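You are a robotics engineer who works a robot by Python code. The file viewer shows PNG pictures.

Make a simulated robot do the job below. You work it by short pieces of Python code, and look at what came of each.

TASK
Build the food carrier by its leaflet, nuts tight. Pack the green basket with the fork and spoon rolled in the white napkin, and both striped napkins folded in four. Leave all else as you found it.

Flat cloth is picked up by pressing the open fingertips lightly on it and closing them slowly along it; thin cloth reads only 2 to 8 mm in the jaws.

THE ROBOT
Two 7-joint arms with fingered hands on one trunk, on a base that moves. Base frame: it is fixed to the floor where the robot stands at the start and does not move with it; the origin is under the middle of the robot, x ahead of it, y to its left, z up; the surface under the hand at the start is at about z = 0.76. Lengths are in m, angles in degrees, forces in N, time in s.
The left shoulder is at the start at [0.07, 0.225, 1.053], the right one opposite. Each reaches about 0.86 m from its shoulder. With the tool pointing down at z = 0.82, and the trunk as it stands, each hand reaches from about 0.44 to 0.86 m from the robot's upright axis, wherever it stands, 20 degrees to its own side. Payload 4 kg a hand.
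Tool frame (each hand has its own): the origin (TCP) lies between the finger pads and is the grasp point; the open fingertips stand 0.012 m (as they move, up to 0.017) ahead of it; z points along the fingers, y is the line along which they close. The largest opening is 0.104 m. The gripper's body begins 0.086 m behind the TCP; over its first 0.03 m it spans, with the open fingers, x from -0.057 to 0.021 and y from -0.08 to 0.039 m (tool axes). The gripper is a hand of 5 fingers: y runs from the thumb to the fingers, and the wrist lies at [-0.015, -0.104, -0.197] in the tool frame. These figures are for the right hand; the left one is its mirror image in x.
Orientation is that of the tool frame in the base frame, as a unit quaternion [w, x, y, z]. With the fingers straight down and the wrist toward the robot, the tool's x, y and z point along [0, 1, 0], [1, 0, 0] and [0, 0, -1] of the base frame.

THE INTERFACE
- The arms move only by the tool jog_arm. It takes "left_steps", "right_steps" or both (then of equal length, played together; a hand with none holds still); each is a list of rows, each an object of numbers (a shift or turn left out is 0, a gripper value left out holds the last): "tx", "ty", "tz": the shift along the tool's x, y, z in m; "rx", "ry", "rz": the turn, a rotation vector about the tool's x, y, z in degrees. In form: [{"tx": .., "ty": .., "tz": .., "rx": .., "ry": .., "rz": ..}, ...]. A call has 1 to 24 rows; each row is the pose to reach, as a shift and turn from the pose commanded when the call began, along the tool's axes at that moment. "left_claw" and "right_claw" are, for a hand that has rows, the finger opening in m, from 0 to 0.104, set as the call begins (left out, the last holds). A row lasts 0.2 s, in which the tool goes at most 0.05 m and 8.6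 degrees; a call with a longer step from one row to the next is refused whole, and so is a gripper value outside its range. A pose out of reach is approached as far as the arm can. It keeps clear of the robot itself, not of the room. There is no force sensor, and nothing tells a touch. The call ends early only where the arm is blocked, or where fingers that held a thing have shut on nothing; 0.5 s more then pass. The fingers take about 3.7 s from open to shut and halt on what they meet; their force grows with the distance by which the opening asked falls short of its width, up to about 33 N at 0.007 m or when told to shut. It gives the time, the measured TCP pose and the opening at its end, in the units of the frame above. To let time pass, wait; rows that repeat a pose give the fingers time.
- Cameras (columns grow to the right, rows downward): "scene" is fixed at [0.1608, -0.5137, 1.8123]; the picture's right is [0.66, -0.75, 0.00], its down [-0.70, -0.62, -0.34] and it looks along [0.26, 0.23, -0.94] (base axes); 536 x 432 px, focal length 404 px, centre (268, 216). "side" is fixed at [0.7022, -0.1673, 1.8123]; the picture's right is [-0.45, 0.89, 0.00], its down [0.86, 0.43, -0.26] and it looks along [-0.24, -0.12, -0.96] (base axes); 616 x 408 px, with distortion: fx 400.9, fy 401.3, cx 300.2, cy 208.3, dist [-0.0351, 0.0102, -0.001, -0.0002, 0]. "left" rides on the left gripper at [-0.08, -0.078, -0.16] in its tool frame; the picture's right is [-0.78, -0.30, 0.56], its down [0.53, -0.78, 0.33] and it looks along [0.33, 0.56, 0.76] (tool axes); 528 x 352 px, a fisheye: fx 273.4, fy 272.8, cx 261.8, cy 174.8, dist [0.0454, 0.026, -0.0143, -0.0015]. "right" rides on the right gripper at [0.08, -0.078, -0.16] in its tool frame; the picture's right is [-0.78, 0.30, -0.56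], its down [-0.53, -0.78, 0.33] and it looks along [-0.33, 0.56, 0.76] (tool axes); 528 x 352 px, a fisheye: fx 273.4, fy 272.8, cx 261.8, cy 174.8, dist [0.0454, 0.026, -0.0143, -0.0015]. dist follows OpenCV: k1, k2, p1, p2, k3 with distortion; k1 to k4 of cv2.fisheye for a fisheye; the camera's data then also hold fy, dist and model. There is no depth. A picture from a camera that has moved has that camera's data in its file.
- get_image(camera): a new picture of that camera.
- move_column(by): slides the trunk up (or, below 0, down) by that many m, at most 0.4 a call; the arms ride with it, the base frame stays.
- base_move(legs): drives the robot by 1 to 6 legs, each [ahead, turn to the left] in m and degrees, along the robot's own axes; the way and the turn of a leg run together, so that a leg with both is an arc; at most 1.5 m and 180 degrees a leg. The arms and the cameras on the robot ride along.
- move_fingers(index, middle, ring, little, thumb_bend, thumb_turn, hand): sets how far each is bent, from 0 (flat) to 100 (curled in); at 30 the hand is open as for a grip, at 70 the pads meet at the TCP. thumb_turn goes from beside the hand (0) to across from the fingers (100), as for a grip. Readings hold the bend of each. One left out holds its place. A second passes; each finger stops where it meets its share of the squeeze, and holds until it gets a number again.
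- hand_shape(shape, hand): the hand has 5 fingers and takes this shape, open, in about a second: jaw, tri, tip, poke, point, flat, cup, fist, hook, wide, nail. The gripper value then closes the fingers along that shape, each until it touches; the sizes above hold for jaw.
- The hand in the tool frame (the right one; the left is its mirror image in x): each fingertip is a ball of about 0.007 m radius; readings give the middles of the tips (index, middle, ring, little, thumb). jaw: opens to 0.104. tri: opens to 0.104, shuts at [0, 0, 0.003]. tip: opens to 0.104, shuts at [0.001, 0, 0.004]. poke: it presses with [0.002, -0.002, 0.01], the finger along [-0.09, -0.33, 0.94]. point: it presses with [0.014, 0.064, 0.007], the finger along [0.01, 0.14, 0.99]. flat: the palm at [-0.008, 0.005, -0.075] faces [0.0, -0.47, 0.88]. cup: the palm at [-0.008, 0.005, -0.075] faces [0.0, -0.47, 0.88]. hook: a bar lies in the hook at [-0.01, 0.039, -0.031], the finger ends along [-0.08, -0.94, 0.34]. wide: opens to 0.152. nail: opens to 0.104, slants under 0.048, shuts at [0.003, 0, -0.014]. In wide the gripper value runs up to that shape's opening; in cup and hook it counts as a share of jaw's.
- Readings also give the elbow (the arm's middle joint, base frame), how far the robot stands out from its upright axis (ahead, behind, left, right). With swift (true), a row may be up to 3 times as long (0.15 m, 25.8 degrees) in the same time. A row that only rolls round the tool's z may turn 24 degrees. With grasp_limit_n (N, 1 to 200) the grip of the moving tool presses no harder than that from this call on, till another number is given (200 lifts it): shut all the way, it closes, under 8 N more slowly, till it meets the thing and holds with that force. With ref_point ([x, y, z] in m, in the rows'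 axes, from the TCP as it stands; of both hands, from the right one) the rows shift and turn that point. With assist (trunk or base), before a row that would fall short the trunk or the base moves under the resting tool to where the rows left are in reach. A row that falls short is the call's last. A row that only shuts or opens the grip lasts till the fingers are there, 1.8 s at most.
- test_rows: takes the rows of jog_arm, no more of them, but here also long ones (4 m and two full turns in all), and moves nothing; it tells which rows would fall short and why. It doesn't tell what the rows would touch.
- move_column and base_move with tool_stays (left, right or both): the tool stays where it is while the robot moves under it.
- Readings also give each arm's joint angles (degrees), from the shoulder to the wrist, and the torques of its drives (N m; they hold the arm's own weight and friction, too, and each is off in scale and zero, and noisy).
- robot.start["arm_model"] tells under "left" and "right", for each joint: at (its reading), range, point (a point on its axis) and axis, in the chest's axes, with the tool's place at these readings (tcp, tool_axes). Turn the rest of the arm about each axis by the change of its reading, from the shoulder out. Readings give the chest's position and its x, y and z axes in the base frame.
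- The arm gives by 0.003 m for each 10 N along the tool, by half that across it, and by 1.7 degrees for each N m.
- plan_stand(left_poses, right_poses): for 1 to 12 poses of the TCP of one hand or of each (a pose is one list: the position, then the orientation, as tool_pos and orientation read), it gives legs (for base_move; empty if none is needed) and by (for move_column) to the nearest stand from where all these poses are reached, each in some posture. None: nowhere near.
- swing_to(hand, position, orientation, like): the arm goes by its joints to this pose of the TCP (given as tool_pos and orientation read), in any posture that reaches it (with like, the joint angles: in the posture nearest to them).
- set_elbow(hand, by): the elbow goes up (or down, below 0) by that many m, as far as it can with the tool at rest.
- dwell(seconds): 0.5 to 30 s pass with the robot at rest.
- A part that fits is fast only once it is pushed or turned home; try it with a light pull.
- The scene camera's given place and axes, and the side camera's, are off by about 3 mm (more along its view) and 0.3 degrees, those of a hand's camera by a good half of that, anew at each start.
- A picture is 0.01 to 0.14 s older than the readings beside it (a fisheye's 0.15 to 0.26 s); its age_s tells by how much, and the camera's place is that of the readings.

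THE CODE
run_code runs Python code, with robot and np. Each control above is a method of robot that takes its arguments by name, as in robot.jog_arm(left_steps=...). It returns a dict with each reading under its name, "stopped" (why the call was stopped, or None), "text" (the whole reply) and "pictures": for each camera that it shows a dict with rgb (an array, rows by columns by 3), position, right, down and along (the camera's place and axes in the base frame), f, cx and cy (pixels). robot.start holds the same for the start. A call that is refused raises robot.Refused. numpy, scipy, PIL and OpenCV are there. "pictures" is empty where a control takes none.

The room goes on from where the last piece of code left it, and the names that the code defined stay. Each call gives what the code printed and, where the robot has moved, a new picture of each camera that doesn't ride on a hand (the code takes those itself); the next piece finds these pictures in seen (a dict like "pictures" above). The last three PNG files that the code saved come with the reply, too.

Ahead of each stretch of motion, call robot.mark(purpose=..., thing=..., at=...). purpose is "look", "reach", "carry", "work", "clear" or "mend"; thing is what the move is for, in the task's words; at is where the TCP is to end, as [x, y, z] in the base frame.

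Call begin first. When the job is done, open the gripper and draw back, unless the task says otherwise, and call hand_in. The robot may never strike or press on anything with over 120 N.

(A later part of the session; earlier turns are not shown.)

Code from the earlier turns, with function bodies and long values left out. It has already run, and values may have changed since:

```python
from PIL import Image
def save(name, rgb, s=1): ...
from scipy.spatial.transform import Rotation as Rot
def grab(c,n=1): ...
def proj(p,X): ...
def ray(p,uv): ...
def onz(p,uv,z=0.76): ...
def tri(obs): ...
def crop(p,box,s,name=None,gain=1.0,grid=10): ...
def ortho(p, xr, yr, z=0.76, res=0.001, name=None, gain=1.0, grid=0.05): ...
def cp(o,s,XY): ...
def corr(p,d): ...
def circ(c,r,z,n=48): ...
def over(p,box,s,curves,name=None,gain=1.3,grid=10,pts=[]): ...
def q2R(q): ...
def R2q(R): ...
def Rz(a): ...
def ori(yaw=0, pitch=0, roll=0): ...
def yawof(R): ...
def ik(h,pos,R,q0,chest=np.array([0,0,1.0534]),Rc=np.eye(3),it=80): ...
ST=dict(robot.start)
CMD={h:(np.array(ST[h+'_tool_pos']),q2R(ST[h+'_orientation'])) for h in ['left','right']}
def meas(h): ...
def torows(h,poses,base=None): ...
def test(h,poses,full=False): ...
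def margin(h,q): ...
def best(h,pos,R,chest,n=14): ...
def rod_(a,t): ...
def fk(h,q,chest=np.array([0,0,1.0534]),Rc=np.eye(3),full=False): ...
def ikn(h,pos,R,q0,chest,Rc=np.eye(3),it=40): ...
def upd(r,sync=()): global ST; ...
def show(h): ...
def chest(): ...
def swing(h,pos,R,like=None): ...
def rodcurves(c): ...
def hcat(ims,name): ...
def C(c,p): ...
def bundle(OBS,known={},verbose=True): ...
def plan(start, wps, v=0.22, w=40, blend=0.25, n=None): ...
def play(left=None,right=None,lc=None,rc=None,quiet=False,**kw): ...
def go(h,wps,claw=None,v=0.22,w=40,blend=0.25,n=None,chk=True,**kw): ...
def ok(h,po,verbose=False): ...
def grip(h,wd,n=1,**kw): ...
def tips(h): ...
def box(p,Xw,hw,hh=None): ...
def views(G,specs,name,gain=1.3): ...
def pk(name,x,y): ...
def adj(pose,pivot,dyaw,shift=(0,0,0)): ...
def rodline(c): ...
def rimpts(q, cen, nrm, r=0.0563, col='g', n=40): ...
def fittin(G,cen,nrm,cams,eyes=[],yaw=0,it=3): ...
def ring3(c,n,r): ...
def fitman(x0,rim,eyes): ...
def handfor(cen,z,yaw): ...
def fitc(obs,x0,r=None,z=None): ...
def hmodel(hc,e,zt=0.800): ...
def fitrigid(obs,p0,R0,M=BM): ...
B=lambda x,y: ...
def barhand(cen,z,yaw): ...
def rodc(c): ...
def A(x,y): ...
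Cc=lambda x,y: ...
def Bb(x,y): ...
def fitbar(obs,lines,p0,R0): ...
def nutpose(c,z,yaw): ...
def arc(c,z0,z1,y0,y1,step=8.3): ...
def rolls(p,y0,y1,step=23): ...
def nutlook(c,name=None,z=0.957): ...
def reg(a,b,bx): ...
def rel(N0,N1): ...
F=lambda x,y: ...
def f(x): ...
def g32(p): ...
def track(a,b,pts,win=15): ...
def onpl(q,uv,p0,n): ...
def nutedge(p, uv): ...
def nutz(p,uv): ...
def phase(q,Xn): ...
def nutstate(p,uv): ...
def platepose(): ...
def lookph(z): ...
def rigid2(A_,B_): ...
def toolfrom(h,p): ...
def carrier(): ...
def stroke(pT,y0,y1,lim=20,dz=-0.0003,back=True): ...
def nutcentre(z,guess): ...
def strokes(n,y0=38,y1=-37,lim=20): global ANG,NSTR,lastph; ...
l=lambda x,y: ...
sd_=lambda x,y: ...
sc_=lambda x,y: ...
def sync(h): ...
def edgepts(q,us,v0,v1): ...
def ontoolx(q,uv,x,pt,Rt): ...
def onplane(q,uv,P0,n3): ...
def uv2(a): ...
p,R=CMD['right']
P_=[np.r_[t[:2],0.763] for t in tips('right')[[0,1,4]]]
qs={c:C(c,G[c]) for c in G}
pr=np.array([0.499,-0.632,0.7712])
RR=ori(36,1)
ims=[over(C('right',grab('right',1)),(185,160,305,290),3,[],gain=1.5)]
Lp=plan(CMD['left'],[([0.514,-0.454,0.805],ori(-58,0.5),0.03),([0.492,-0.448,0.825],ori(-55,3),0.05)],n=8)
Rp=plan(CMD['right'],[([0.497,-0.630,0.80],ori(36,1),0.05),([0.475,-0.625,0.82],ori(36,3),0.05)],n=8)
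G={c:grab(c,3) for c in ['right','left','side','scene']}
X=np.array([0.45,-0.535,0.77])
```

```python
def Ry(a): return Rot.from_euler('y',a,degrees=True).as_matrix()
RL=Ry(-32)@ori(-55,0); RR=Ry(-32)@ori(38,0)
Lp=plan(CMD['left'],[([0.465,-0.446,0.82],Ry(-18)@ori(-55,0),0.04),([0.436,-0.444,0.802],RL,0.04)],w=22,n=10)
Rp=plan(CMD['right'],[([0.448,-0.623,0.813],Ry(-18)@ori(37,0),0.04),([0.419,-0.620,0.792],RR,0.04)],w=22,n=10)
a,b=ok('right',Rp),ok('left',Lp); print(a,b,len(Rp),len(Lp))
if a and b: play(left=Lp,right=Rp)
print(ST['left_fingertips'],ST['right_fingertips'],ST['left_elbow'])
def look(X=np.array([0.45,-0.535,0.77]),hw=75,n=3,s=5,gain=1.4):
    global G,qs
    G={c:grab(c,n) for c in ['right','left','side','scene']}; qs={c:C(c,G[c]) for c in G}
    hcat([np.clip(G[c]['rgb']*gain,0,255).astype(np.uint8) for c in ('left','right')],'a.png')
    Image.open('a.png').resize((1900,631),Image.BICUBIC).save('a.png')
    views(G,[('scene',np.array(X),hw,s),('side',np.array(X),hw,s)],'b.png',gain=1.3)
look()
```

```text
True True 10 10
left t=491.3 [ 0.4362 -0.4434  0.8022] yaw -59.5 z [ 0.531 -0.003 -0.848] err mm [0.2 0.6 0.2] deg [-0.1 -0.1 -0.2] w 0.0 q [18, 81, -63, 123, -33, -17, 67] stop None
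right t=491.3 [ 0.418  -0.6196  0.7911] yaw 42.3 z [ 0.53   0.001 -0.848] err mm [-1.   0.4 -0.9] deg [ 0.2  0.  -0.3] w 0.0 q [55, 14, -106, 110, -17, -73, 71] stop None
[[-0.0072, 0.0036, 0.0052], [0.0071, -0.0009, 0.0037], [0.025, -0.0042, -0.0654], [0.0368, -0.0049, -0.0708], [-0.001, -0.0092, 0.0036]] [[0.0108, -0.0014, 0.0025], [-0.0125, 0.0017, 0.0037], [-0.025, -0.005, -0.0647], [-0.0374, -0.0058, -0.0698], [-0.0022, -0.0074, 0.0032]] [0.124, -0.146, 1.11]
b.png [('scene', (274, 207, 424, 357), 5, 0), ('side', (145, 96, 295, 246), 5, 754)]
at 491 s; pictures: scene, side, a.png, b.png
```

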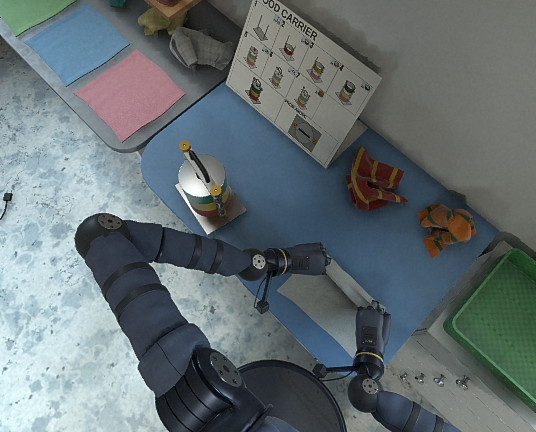

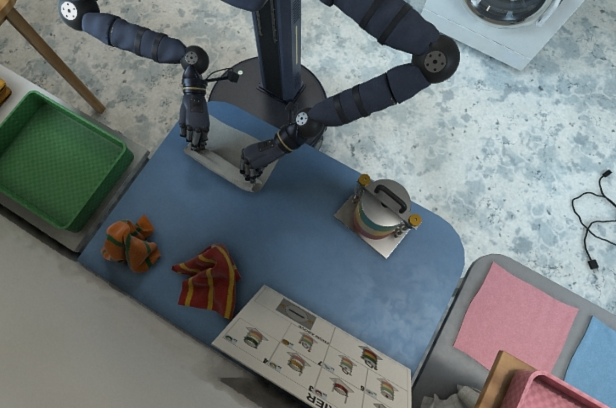

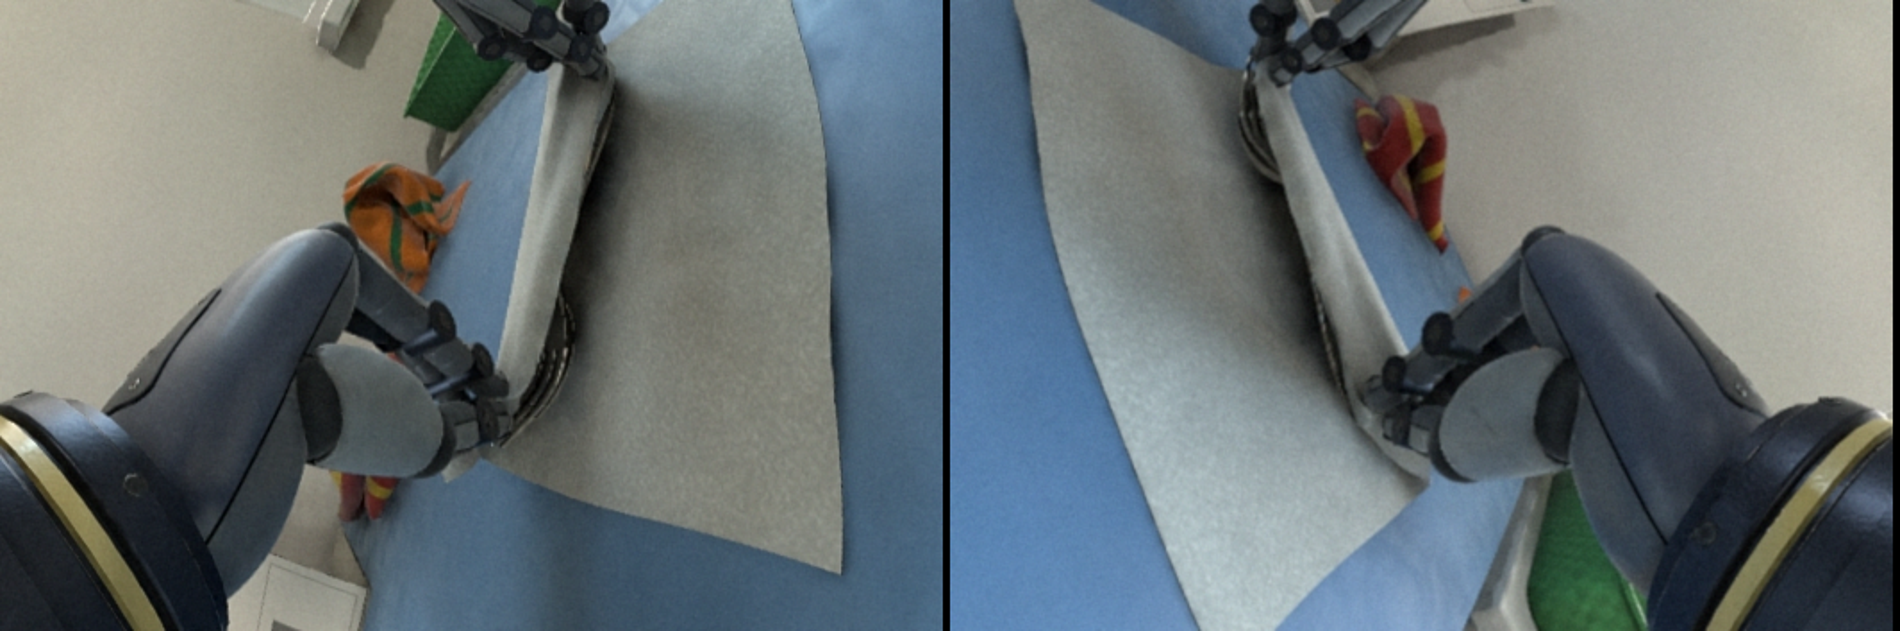

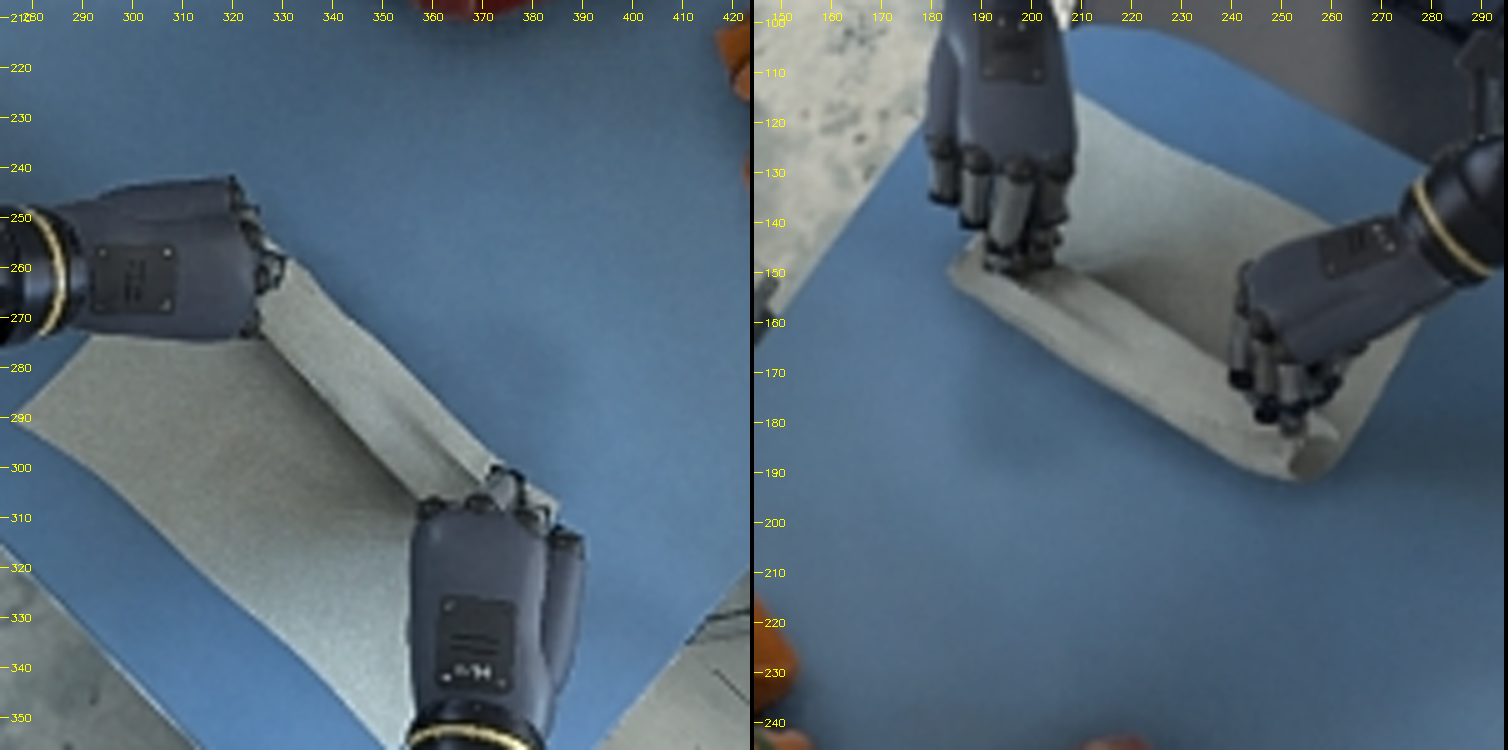

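```python
pl=np.array([0.421,-0.443,0.793]); pr=np.array([0.409,-0.620,0.784])
play(left=plan(CMD['left'],[(pl,RL,0.03)]),right=plan(CMD['right'],[(pr,RR,0.03)]))
robot.mark(purpose='clear',thing='white napkin',at=[0.37,-0.42,0.84])
play(left=[CMD['left']],right=[CMD['right']],lc=0.02,rc=0.02)
Lp=plan(CMD['left'],[(pl+[-0.012,0.004,0.025],RL,0.05),([0.375,-0.42,0.84],Ry(-10)@ori(-50,0),0.08)],w=25)
Rp=plan(CMD['right'],[(pr+[-0.012,-0.004,0.025],RR,0.05),([0.365,-0.63,0.835],Ry(-10)@ori(42,0),0.08)],w=25)
a,b=ok('right',Rp),ok('left',Lp); print(a,b,len(Rp),len(Lp))
if a and b: play(left=Lp,right=Rp,lc=0.046,rc=0.046)
look()
```

```text
left t=492.8 [ 0.4211 -0.443   0.7933] yaw -59.5 z [ 0.532 -0.002 -0.847] err mm [0.1 0.  0.3] deg [-0.  -0.2 -0.1] w 0.0 q [14, 82, -62, 124, -41, -18, 73] stop None
right t=492.8 [ 0.4083 -0.6195  0.7834] yaw 42.3 z [ 0.53   0.001 -0.848] err mm [-0.7  0.5 -0.6] deg [ 0.2  0.  -0.3] w 0.0 q [53, 14, -107, 110, -19, -74, 71] stop None
left t=494.3 [ 0.4213 -0.4429  0.793 ] yaw -59.5 z [ 0.532 -0.002 -0.847] err mm [0.3 0.1 0. ] deg [-0.  -0.2 -0.1] w 0.0195 q [14, 82, -62, 124, -41, -18, 73] stop None
right t=494.3 [ 0.4084 -0.6195  0.7835] yaw 42.3 z [ 0.53   0.001 -0.848] err mm [-0.6  0.5 -0.5] deg [ 0.2  0.  -0.3] w 0.0213 q [53, 14, -107, 110, -19, -74, 71] stop None
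True True 9 9
left t=496.6 [ 0.3757 -0.4199  0.84  ] yaw -50.5 z [ 0.174 -0.007 -0.985] err mm [0.7 0.1 0. ] deg [-0.4 -0.  -0.1] w 0.0426 q [11, 95, -49, 132, 45, -17, 16] stop None
right t=496.6 [ 0.3633 -0.6296  0.8346] yaw 42.3 z [ 0.174 -0.001 -0.985] err mm [-1.7  0.4 -0.4] deg [-0.1 -0.  -0.1] w 0.0455 q [62, 18, -97, 122, 17, -74, 62] stop None
b.png [('scene', (274, 207, 424, 357), 5, 0), ('side', (145, 96, 295, 246), 5, 754)]
at 497 s; pictures: scene, side, a.png, b.png
```

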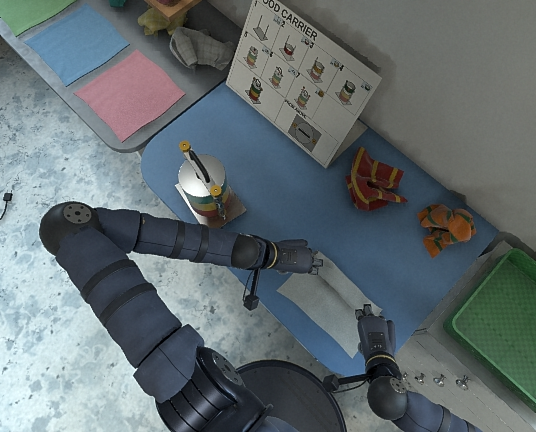

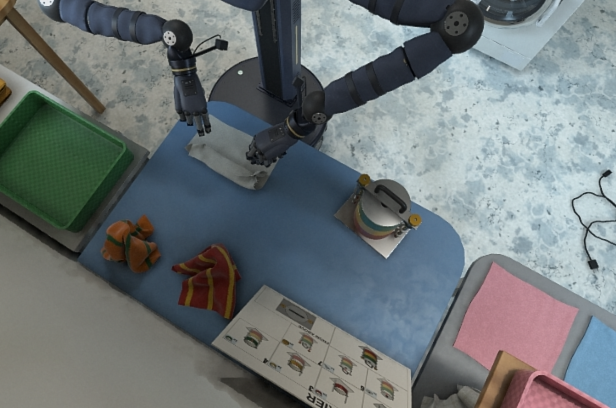

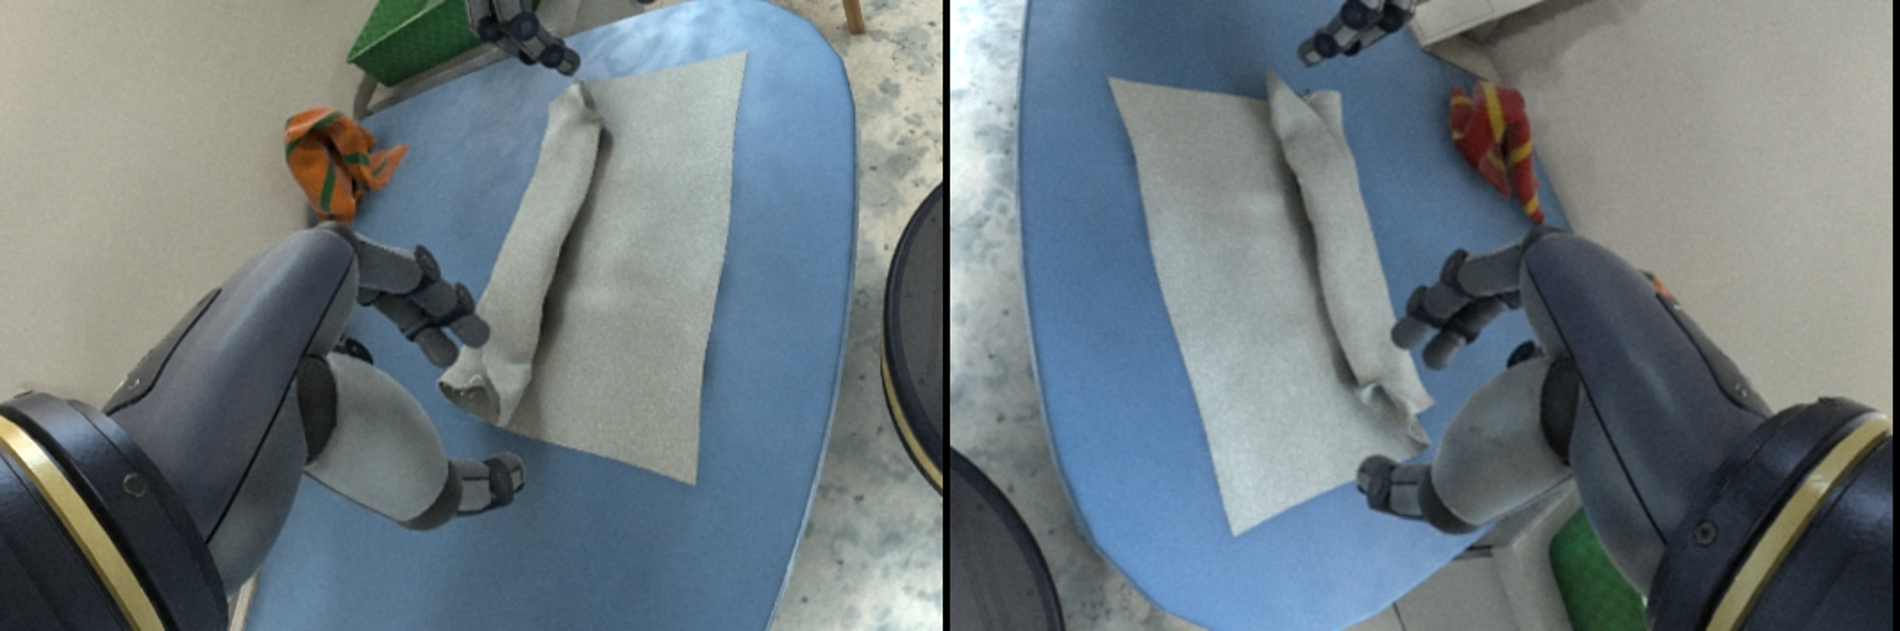

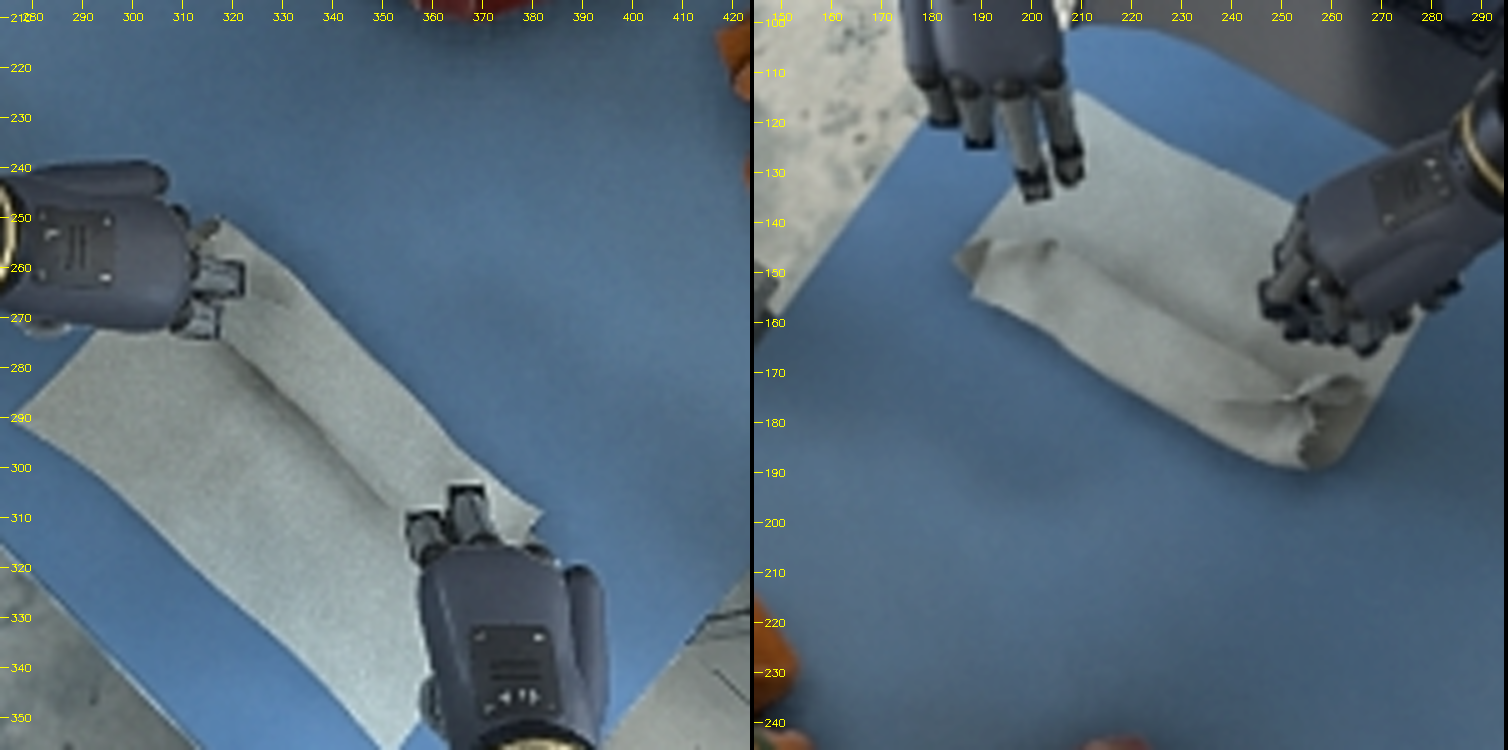

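```python
ims=[ortho(qs[c],(0.26,0.52),(-0.70,-0.37),z=0.763,res=0.0004,grid=0.02,gain=1.3) for c in ['left','right','scene','side']]
Image.fromarray(np.vstack([np.hstack(ims[:2]),np.hstack(ims[2:])])).save('a.png')
k=1900/1060
print('NL',tri([(qs['left'],(696/k,485/k)),(qs['right'],((1110-950)/k,77/k)),(qs['scene'],(276.5,288.5))]))
print('NR',tri([(qs['left'],(747/k,51/k)),(qs['right'],((1234-950)/k,535/k)),(qs['side'],(209,113))]))
views(G,[('left',np.array([0.43,-0.52,0.78]),110,4),('right',np.array([0.43,-0.54,0.78]),110,4)],'b.png',gain=1.5)
```

```text
NL (array([ 0.3115, -0.4058,  0.759 ]), [3.11, 1.2, 1.23])
NR (array([ 0.3068, -0.6565,  0.7599]), [1.05, 1.22, 0.27])
b.png [('left', (183, 26, 403, 246), 4, 0), ('right', (120, 30, 340, 250), 4, 884)]
at 497 s; pictures: a.png, b.png
```

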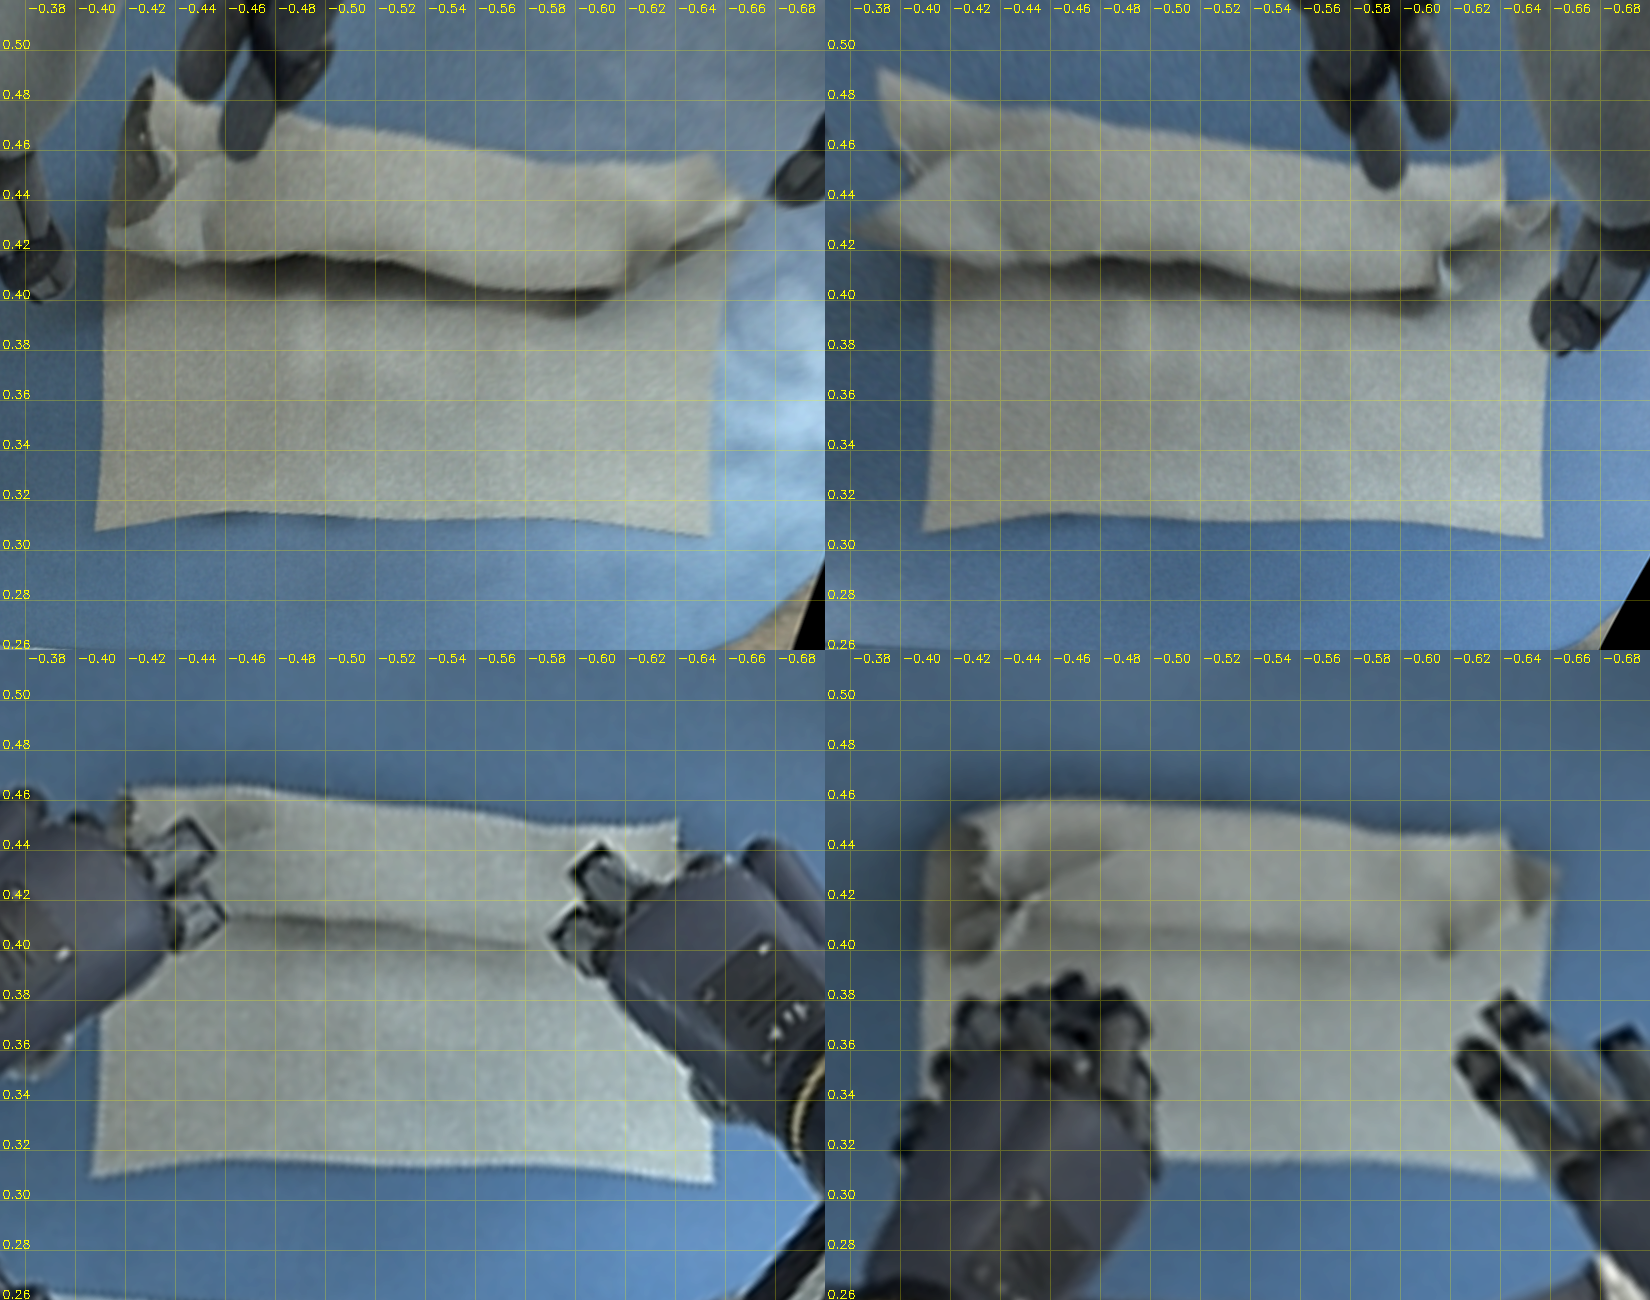

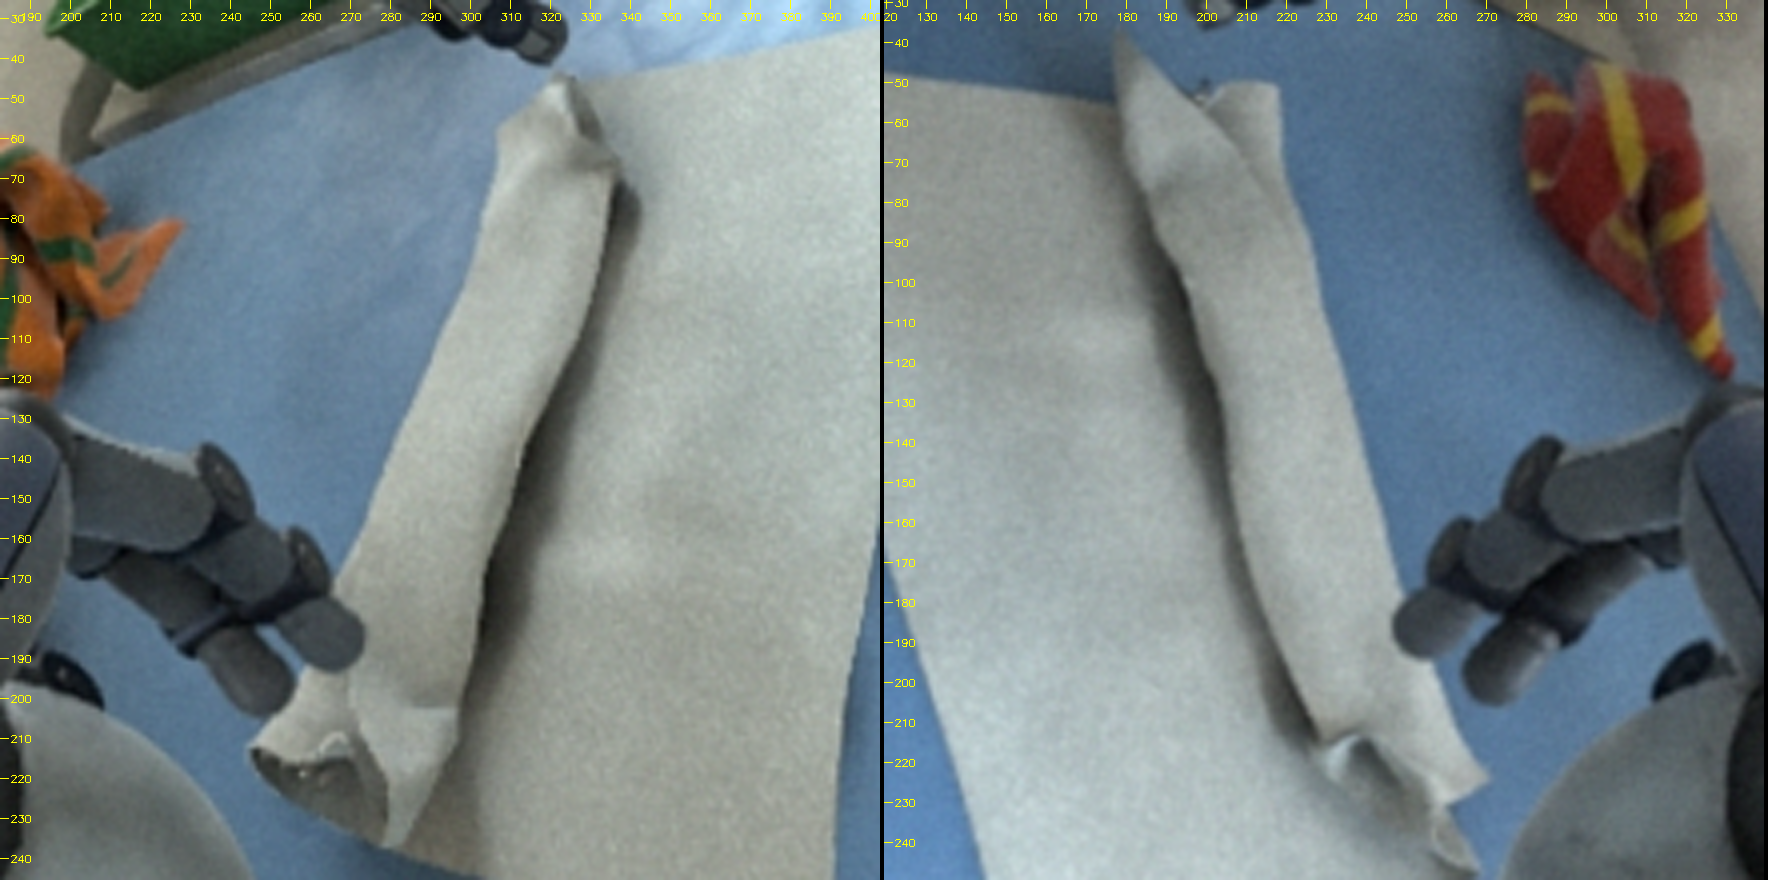

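```python
pl=np.array([0.3247,-0.4485,0.7705]); pr=np.array([0.3225,-0.6150,0.7712]); RL=ori(-80,0.9); RR=ori(80,0.9)
robot.mark(purpose='reach',thing='white napkin',at=pl.tolist())
Lp=plan(CMD['left'],[(pl+[0,0,0.03],RL,0.08),(pl+[0,0,0.012],RL,0.05)],w=30,n=9)
Rp=plan(CMD['right'],[(pr+[0,0,0.03],RR,0.08),(pr+[0,0,0.012],RR,0.05)],w=30,n=9)
a,b=ok('right',Rp),ok('left',Lp); print(a,b,len(Rp),len(Lp))
if a and b: play(left=Lp,right=Rp,lc=0.053,rc=0.053)
print(tips('left')[[0,1,4]],tips('right')[[0,1,4]],ST['left_elbow'])
def tipview(hs=('left','right'),z=0.763,name='b.png',hw=90,s=5,n=2,gain=1.5):
    global G,qs
    G={c:grab(c,n) for c in hs}; qs={c:C(c,G[c]) for c in G}
    views(G,[(h,meas(h)[0],hw,s,[],[np.r_[t[:2],z] for t in tips(h)[[0,1,4]]] if z else []) for h in hs],name,gain=gain)
tipview()
```

```text
True True 10 9
left t=499.1 [ 0.3253 -0.4482  0.7823] yaw -79.9 z [ 0.004 -0.02  -1.   ] err mm [ 0.6  0.3 -0.2] deg [-0.2 -0.1  0.1] w 0.0515 q [12, 82, -48, 123, 95, -37, -54] stop None
right t=499.1 [ 0.3215 -0.615   0.7828] yaw 80.0 z [ 0.003  0.014 -1.   ] err mm [-1.   0.  -0.4] deg [-0.1 -0.   0. ] w 0.052 q [73, 17, -109, 111, 50, -39, 24] stop None
[[ 0.3229 -0.4826  0.7787]
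 [ 0.3406 -0.4799  0.7793]
 [ 0.3184 -0.4148  0.7781]] [[ 0.3189 -0.5803  0.7784]
 [ 0.3358 -0.5838  0.7789]
 [ 0.3158 -0.6484  0.7792]] [0.121, -0.145, 1.114]
b.png [('left', (176, 131, 356, 311), 5, 0), ('right', (164, 136, 344, 316), 5, 904)]
at 499 s; pictures: scene, side, b.png
```

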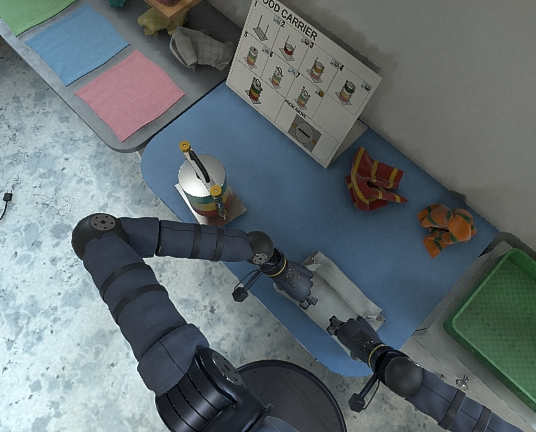

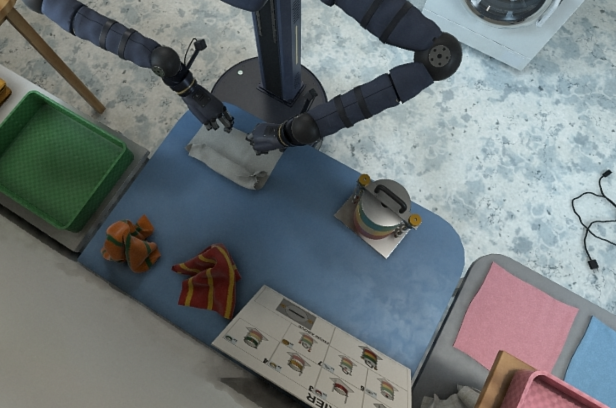

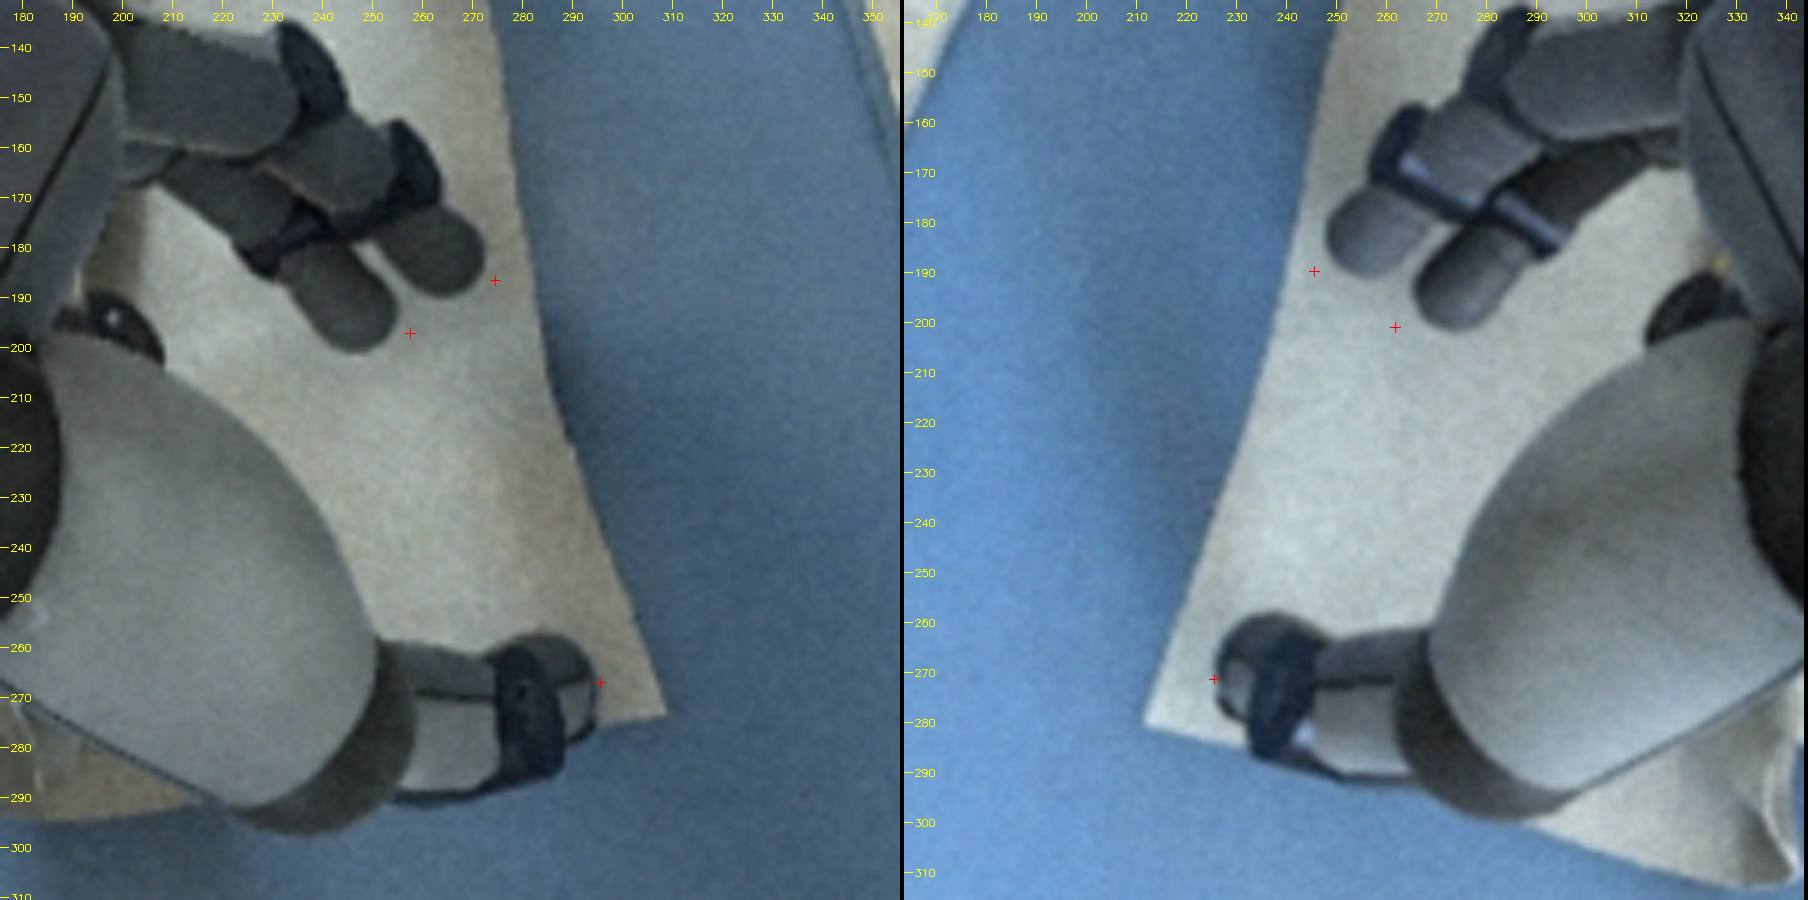

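```python
play(left=plan(CMD['left'],[(pl,RL,0.04)]),right=plan(CMD['right'],[(pr,RR,0.04)]))
print(tips('left')[[0,1,4]],tips('right')[[0,1,4]])
robot.mark(purpose='work',thing='white napkin',at=pl.tolist())
N=10
Lp=[(pl+np.r_[uv2(-90)*0.010*min(1,(k+1)/8),0],RL) for k in range(N)]
Rp=[(pr+np.r_[uv2(90)*0.010*min(1,(k+1)/8),0],RR) for k in range(N)]
play(left=Lp,right=Rp,lc=0,rc=0,grasp_limit_n=4)
print(ST['left_fingertips'],ST['right_fingertips'])
tipview(z=None)
```

```text
left t=500.1 [ 0.325  -0.4486  0.772 ] yaw -79.9 z [ 0.005 -0.016 -1.   ] err mm [ 0.3 -0.1  1.5] deg [-0.  -0.2  0.1] w 0.052 q [12, 81, -49, 121, 94, -36, -54] stop None
right t=500.1 [ 0.3213 -0.6143  0.7722] yaw 80.1 z [ 0.003  0.014 -1.   ] err mm [-1.2  0.7  1. ] deg [-0.1 -0.   0.1] w 0.0523 q [71, 17, -109, 110, 49, -38, 23] stop None
[[ 0.3226 -0.483   0.7682]
 [ 0.3403 -0.4803  0.7689]
 [ 0.3181 -0.4151  0.7679]] [[ 0.3186 -0.5796  0.7678]
 [ 0.3356 -0.583   0.7683]
 [ 0.3163 -0.648   0.7683]]
left t=502.8 [ 0.3252 -0.4588  0.7725] yaw -79.9 z [ 0.008 -0.017 -1.   ] err mm [ 0.5 -0.3  2. ] deg [-0.1 -0.3  0.1] w 0.0 q [13, 79, -49, 122, 91, -37, -51] stop None
right t=502.8 [ 0.3211 -0.6046  0.7732] yaw 80.0 z [ 0.005  0.016 -1.   ] err mm [-1.4  0.4  2. ] deg [ 0.  -0.2  0. ] w 0.0 q [71, 16, -109, 109, 49, -39, 24] stop None
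[[-0.0087, 0.0, 0.0034], [0.0081, 0.0003, 0.0047], [0.0252, -0.0069, -0.0557], [0.0362, -0.0084, -0.0622], [0.0006, -0.0124, 0.0044]] [[0.0086, 0.0003, 0.0032], [-0.0086, 0.0009, 0.0059], [-0.0252, -0.0072, -0.0551], [-0.037, -0.0074, -0.0614], [-0.0012, -0.0117, 0.0043]]
b.png [('left', (175, 131, 355, 311), 5, 0), ('right', (165, 136, 345, 316), 5, 904)]
at 503 s; pictures: scene, side, b.png
```

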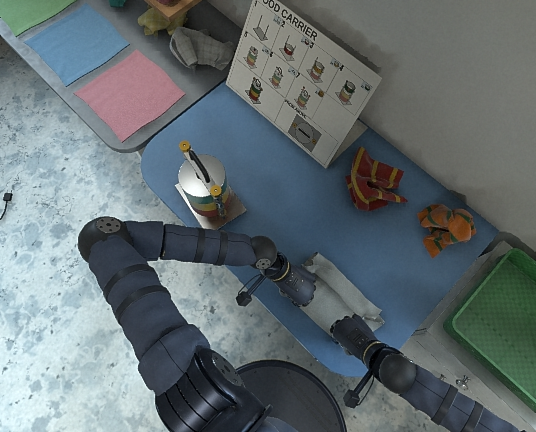

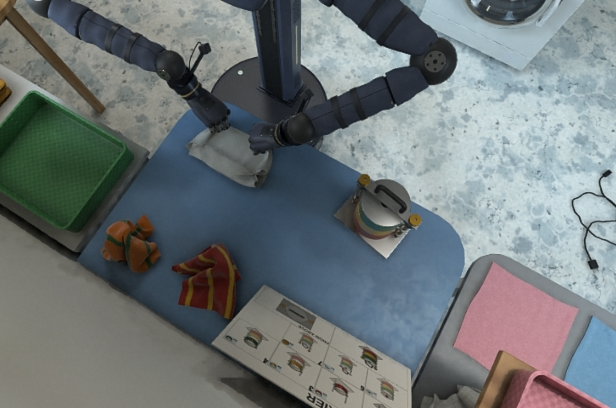

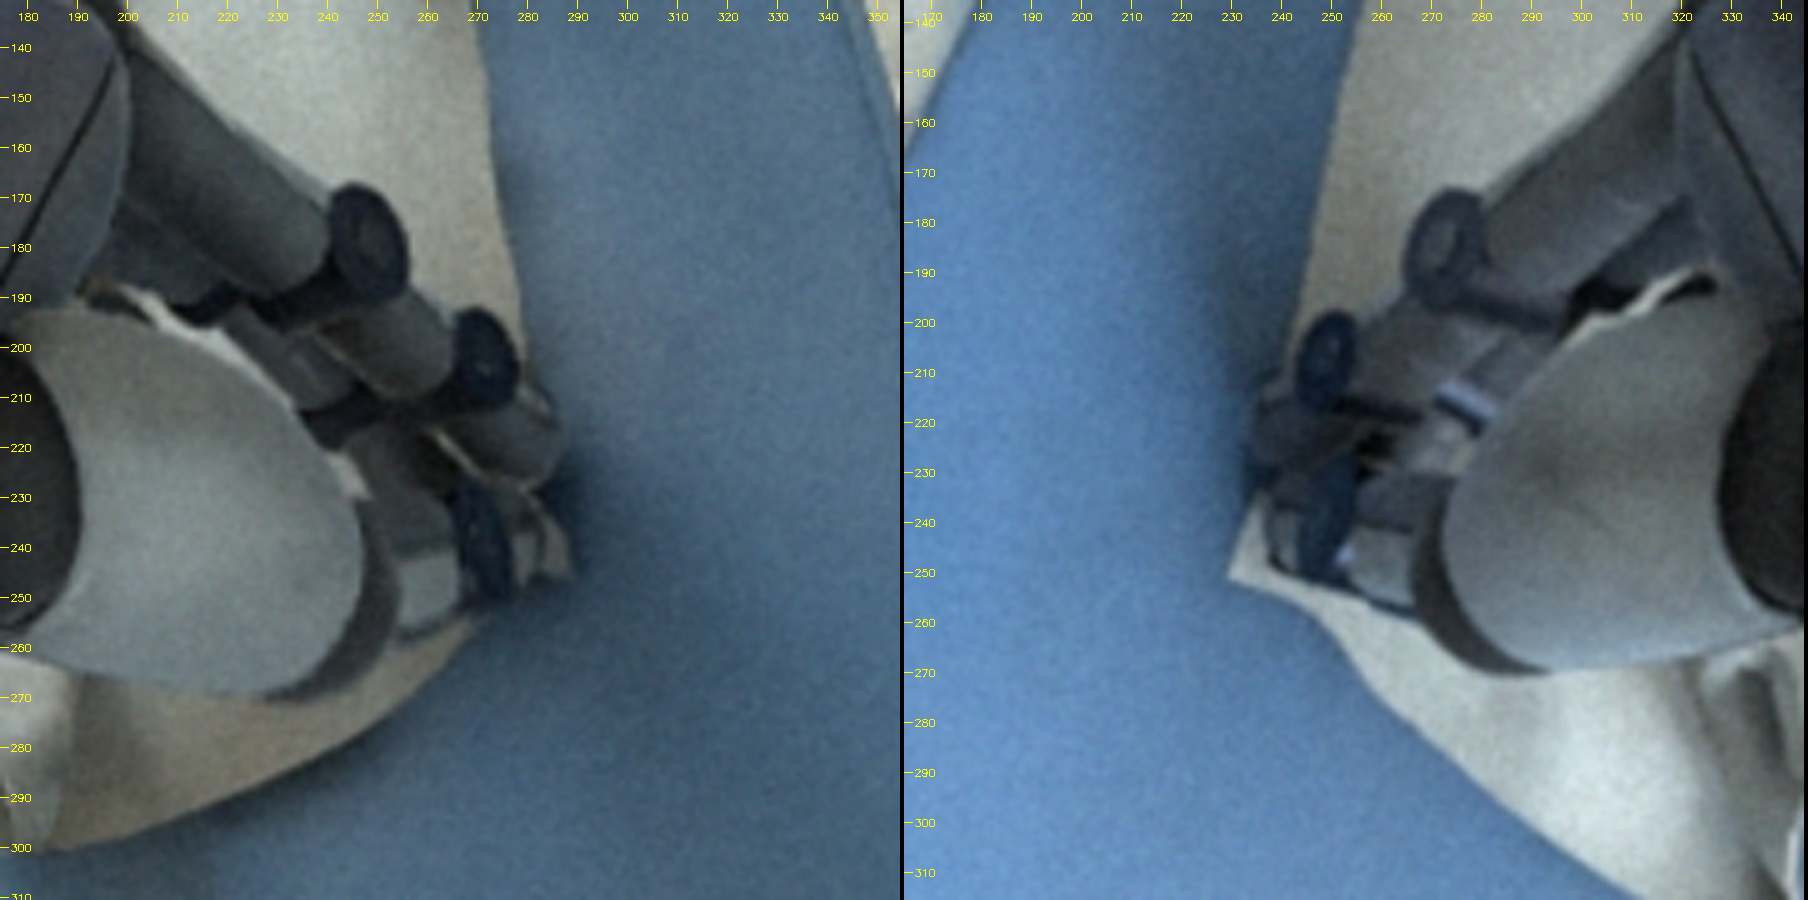

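```python
robot.mark(purpose='work',thing='white napkin',at=[0.475,-0.46,0.785])
yl,yr=-0.459,-0.607
Lp=plan(CMD['left'],[([0.333,yl,0.80],RL),([0.365,yl,0.835],Ry(5)@RL),([0.41,yl-0.002,0.845],Ry(14)@RL),([0.445,yl-0.003,0.825],Ry(22)@RL)],v=0.07,w=22,blend=0.4)
Rp=plan(CMD['right'],[([0.331,yr,0.80],RR),([0.362,yr,0.835],Ry(5)@RR),([0.405,yr-0.002,0.845],Ry(14)@RR),([0.443,yr-0.003,0.82],Ry(22)@RR)],v=0.07,w=22,blend=0.4,n=len(Lp))
a,b=ok('right',Rp),ok('left',Lp); print(a,b,len(Rp),len(Lp))
if a and b: play(left=Lp,right=Rp,lc=0,rc=0,grasp_limit_n=12)
print(ST['left_fingertips'],ST['right_fingertips'],ST['left_elbow'])
look()
```

```text
True True 14 14
left t=506.6 [ 0.4454 -0.4619  0.8246] yaw -80.4 z [-0.369 -0.017 -0.929] err mm [ 0.4  0.1 -0.4] deg [-0.1 -0.2  0. ] w 0.0 q [40, 54, -47, 88, 102, -82, -47] stop None
right t=506.6 [ 0.4416 -0.6088  0.8195] yaw 80.6 z [-0.373  0.015 -0.928] err mm [-1.4  1.2 -0.5] deg [0.  0.1 0.2] w 0.0 q [73, 8, -95, 70, 112, -55, -29] stop None
[[-0.0087, 0.0, 0.0034], [0.0063, 0.002, 0.0052], [0.0244, -0.0046, -0.0662], [0.0371, -0.006, -0.0696], [-0.0005, -0.0093, 0.0043]] [[0.01, -0.0014, 0.0036], [-0.0086, 0.0009, 0.0059], [-0.0248, -0.0055, -0.065], [-0.0373, -0.0055, -0.0699], [-0.0016, -0.009, 0.0049]] [0.233, -0.2221, 1.023]
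b.png [('scene', (274, 207, 424, 357), 5, 0), ('side', (145, 96, 295, 246), 5, 754)]
at 507 s; pictures: scene, side, a.png, b.png
```

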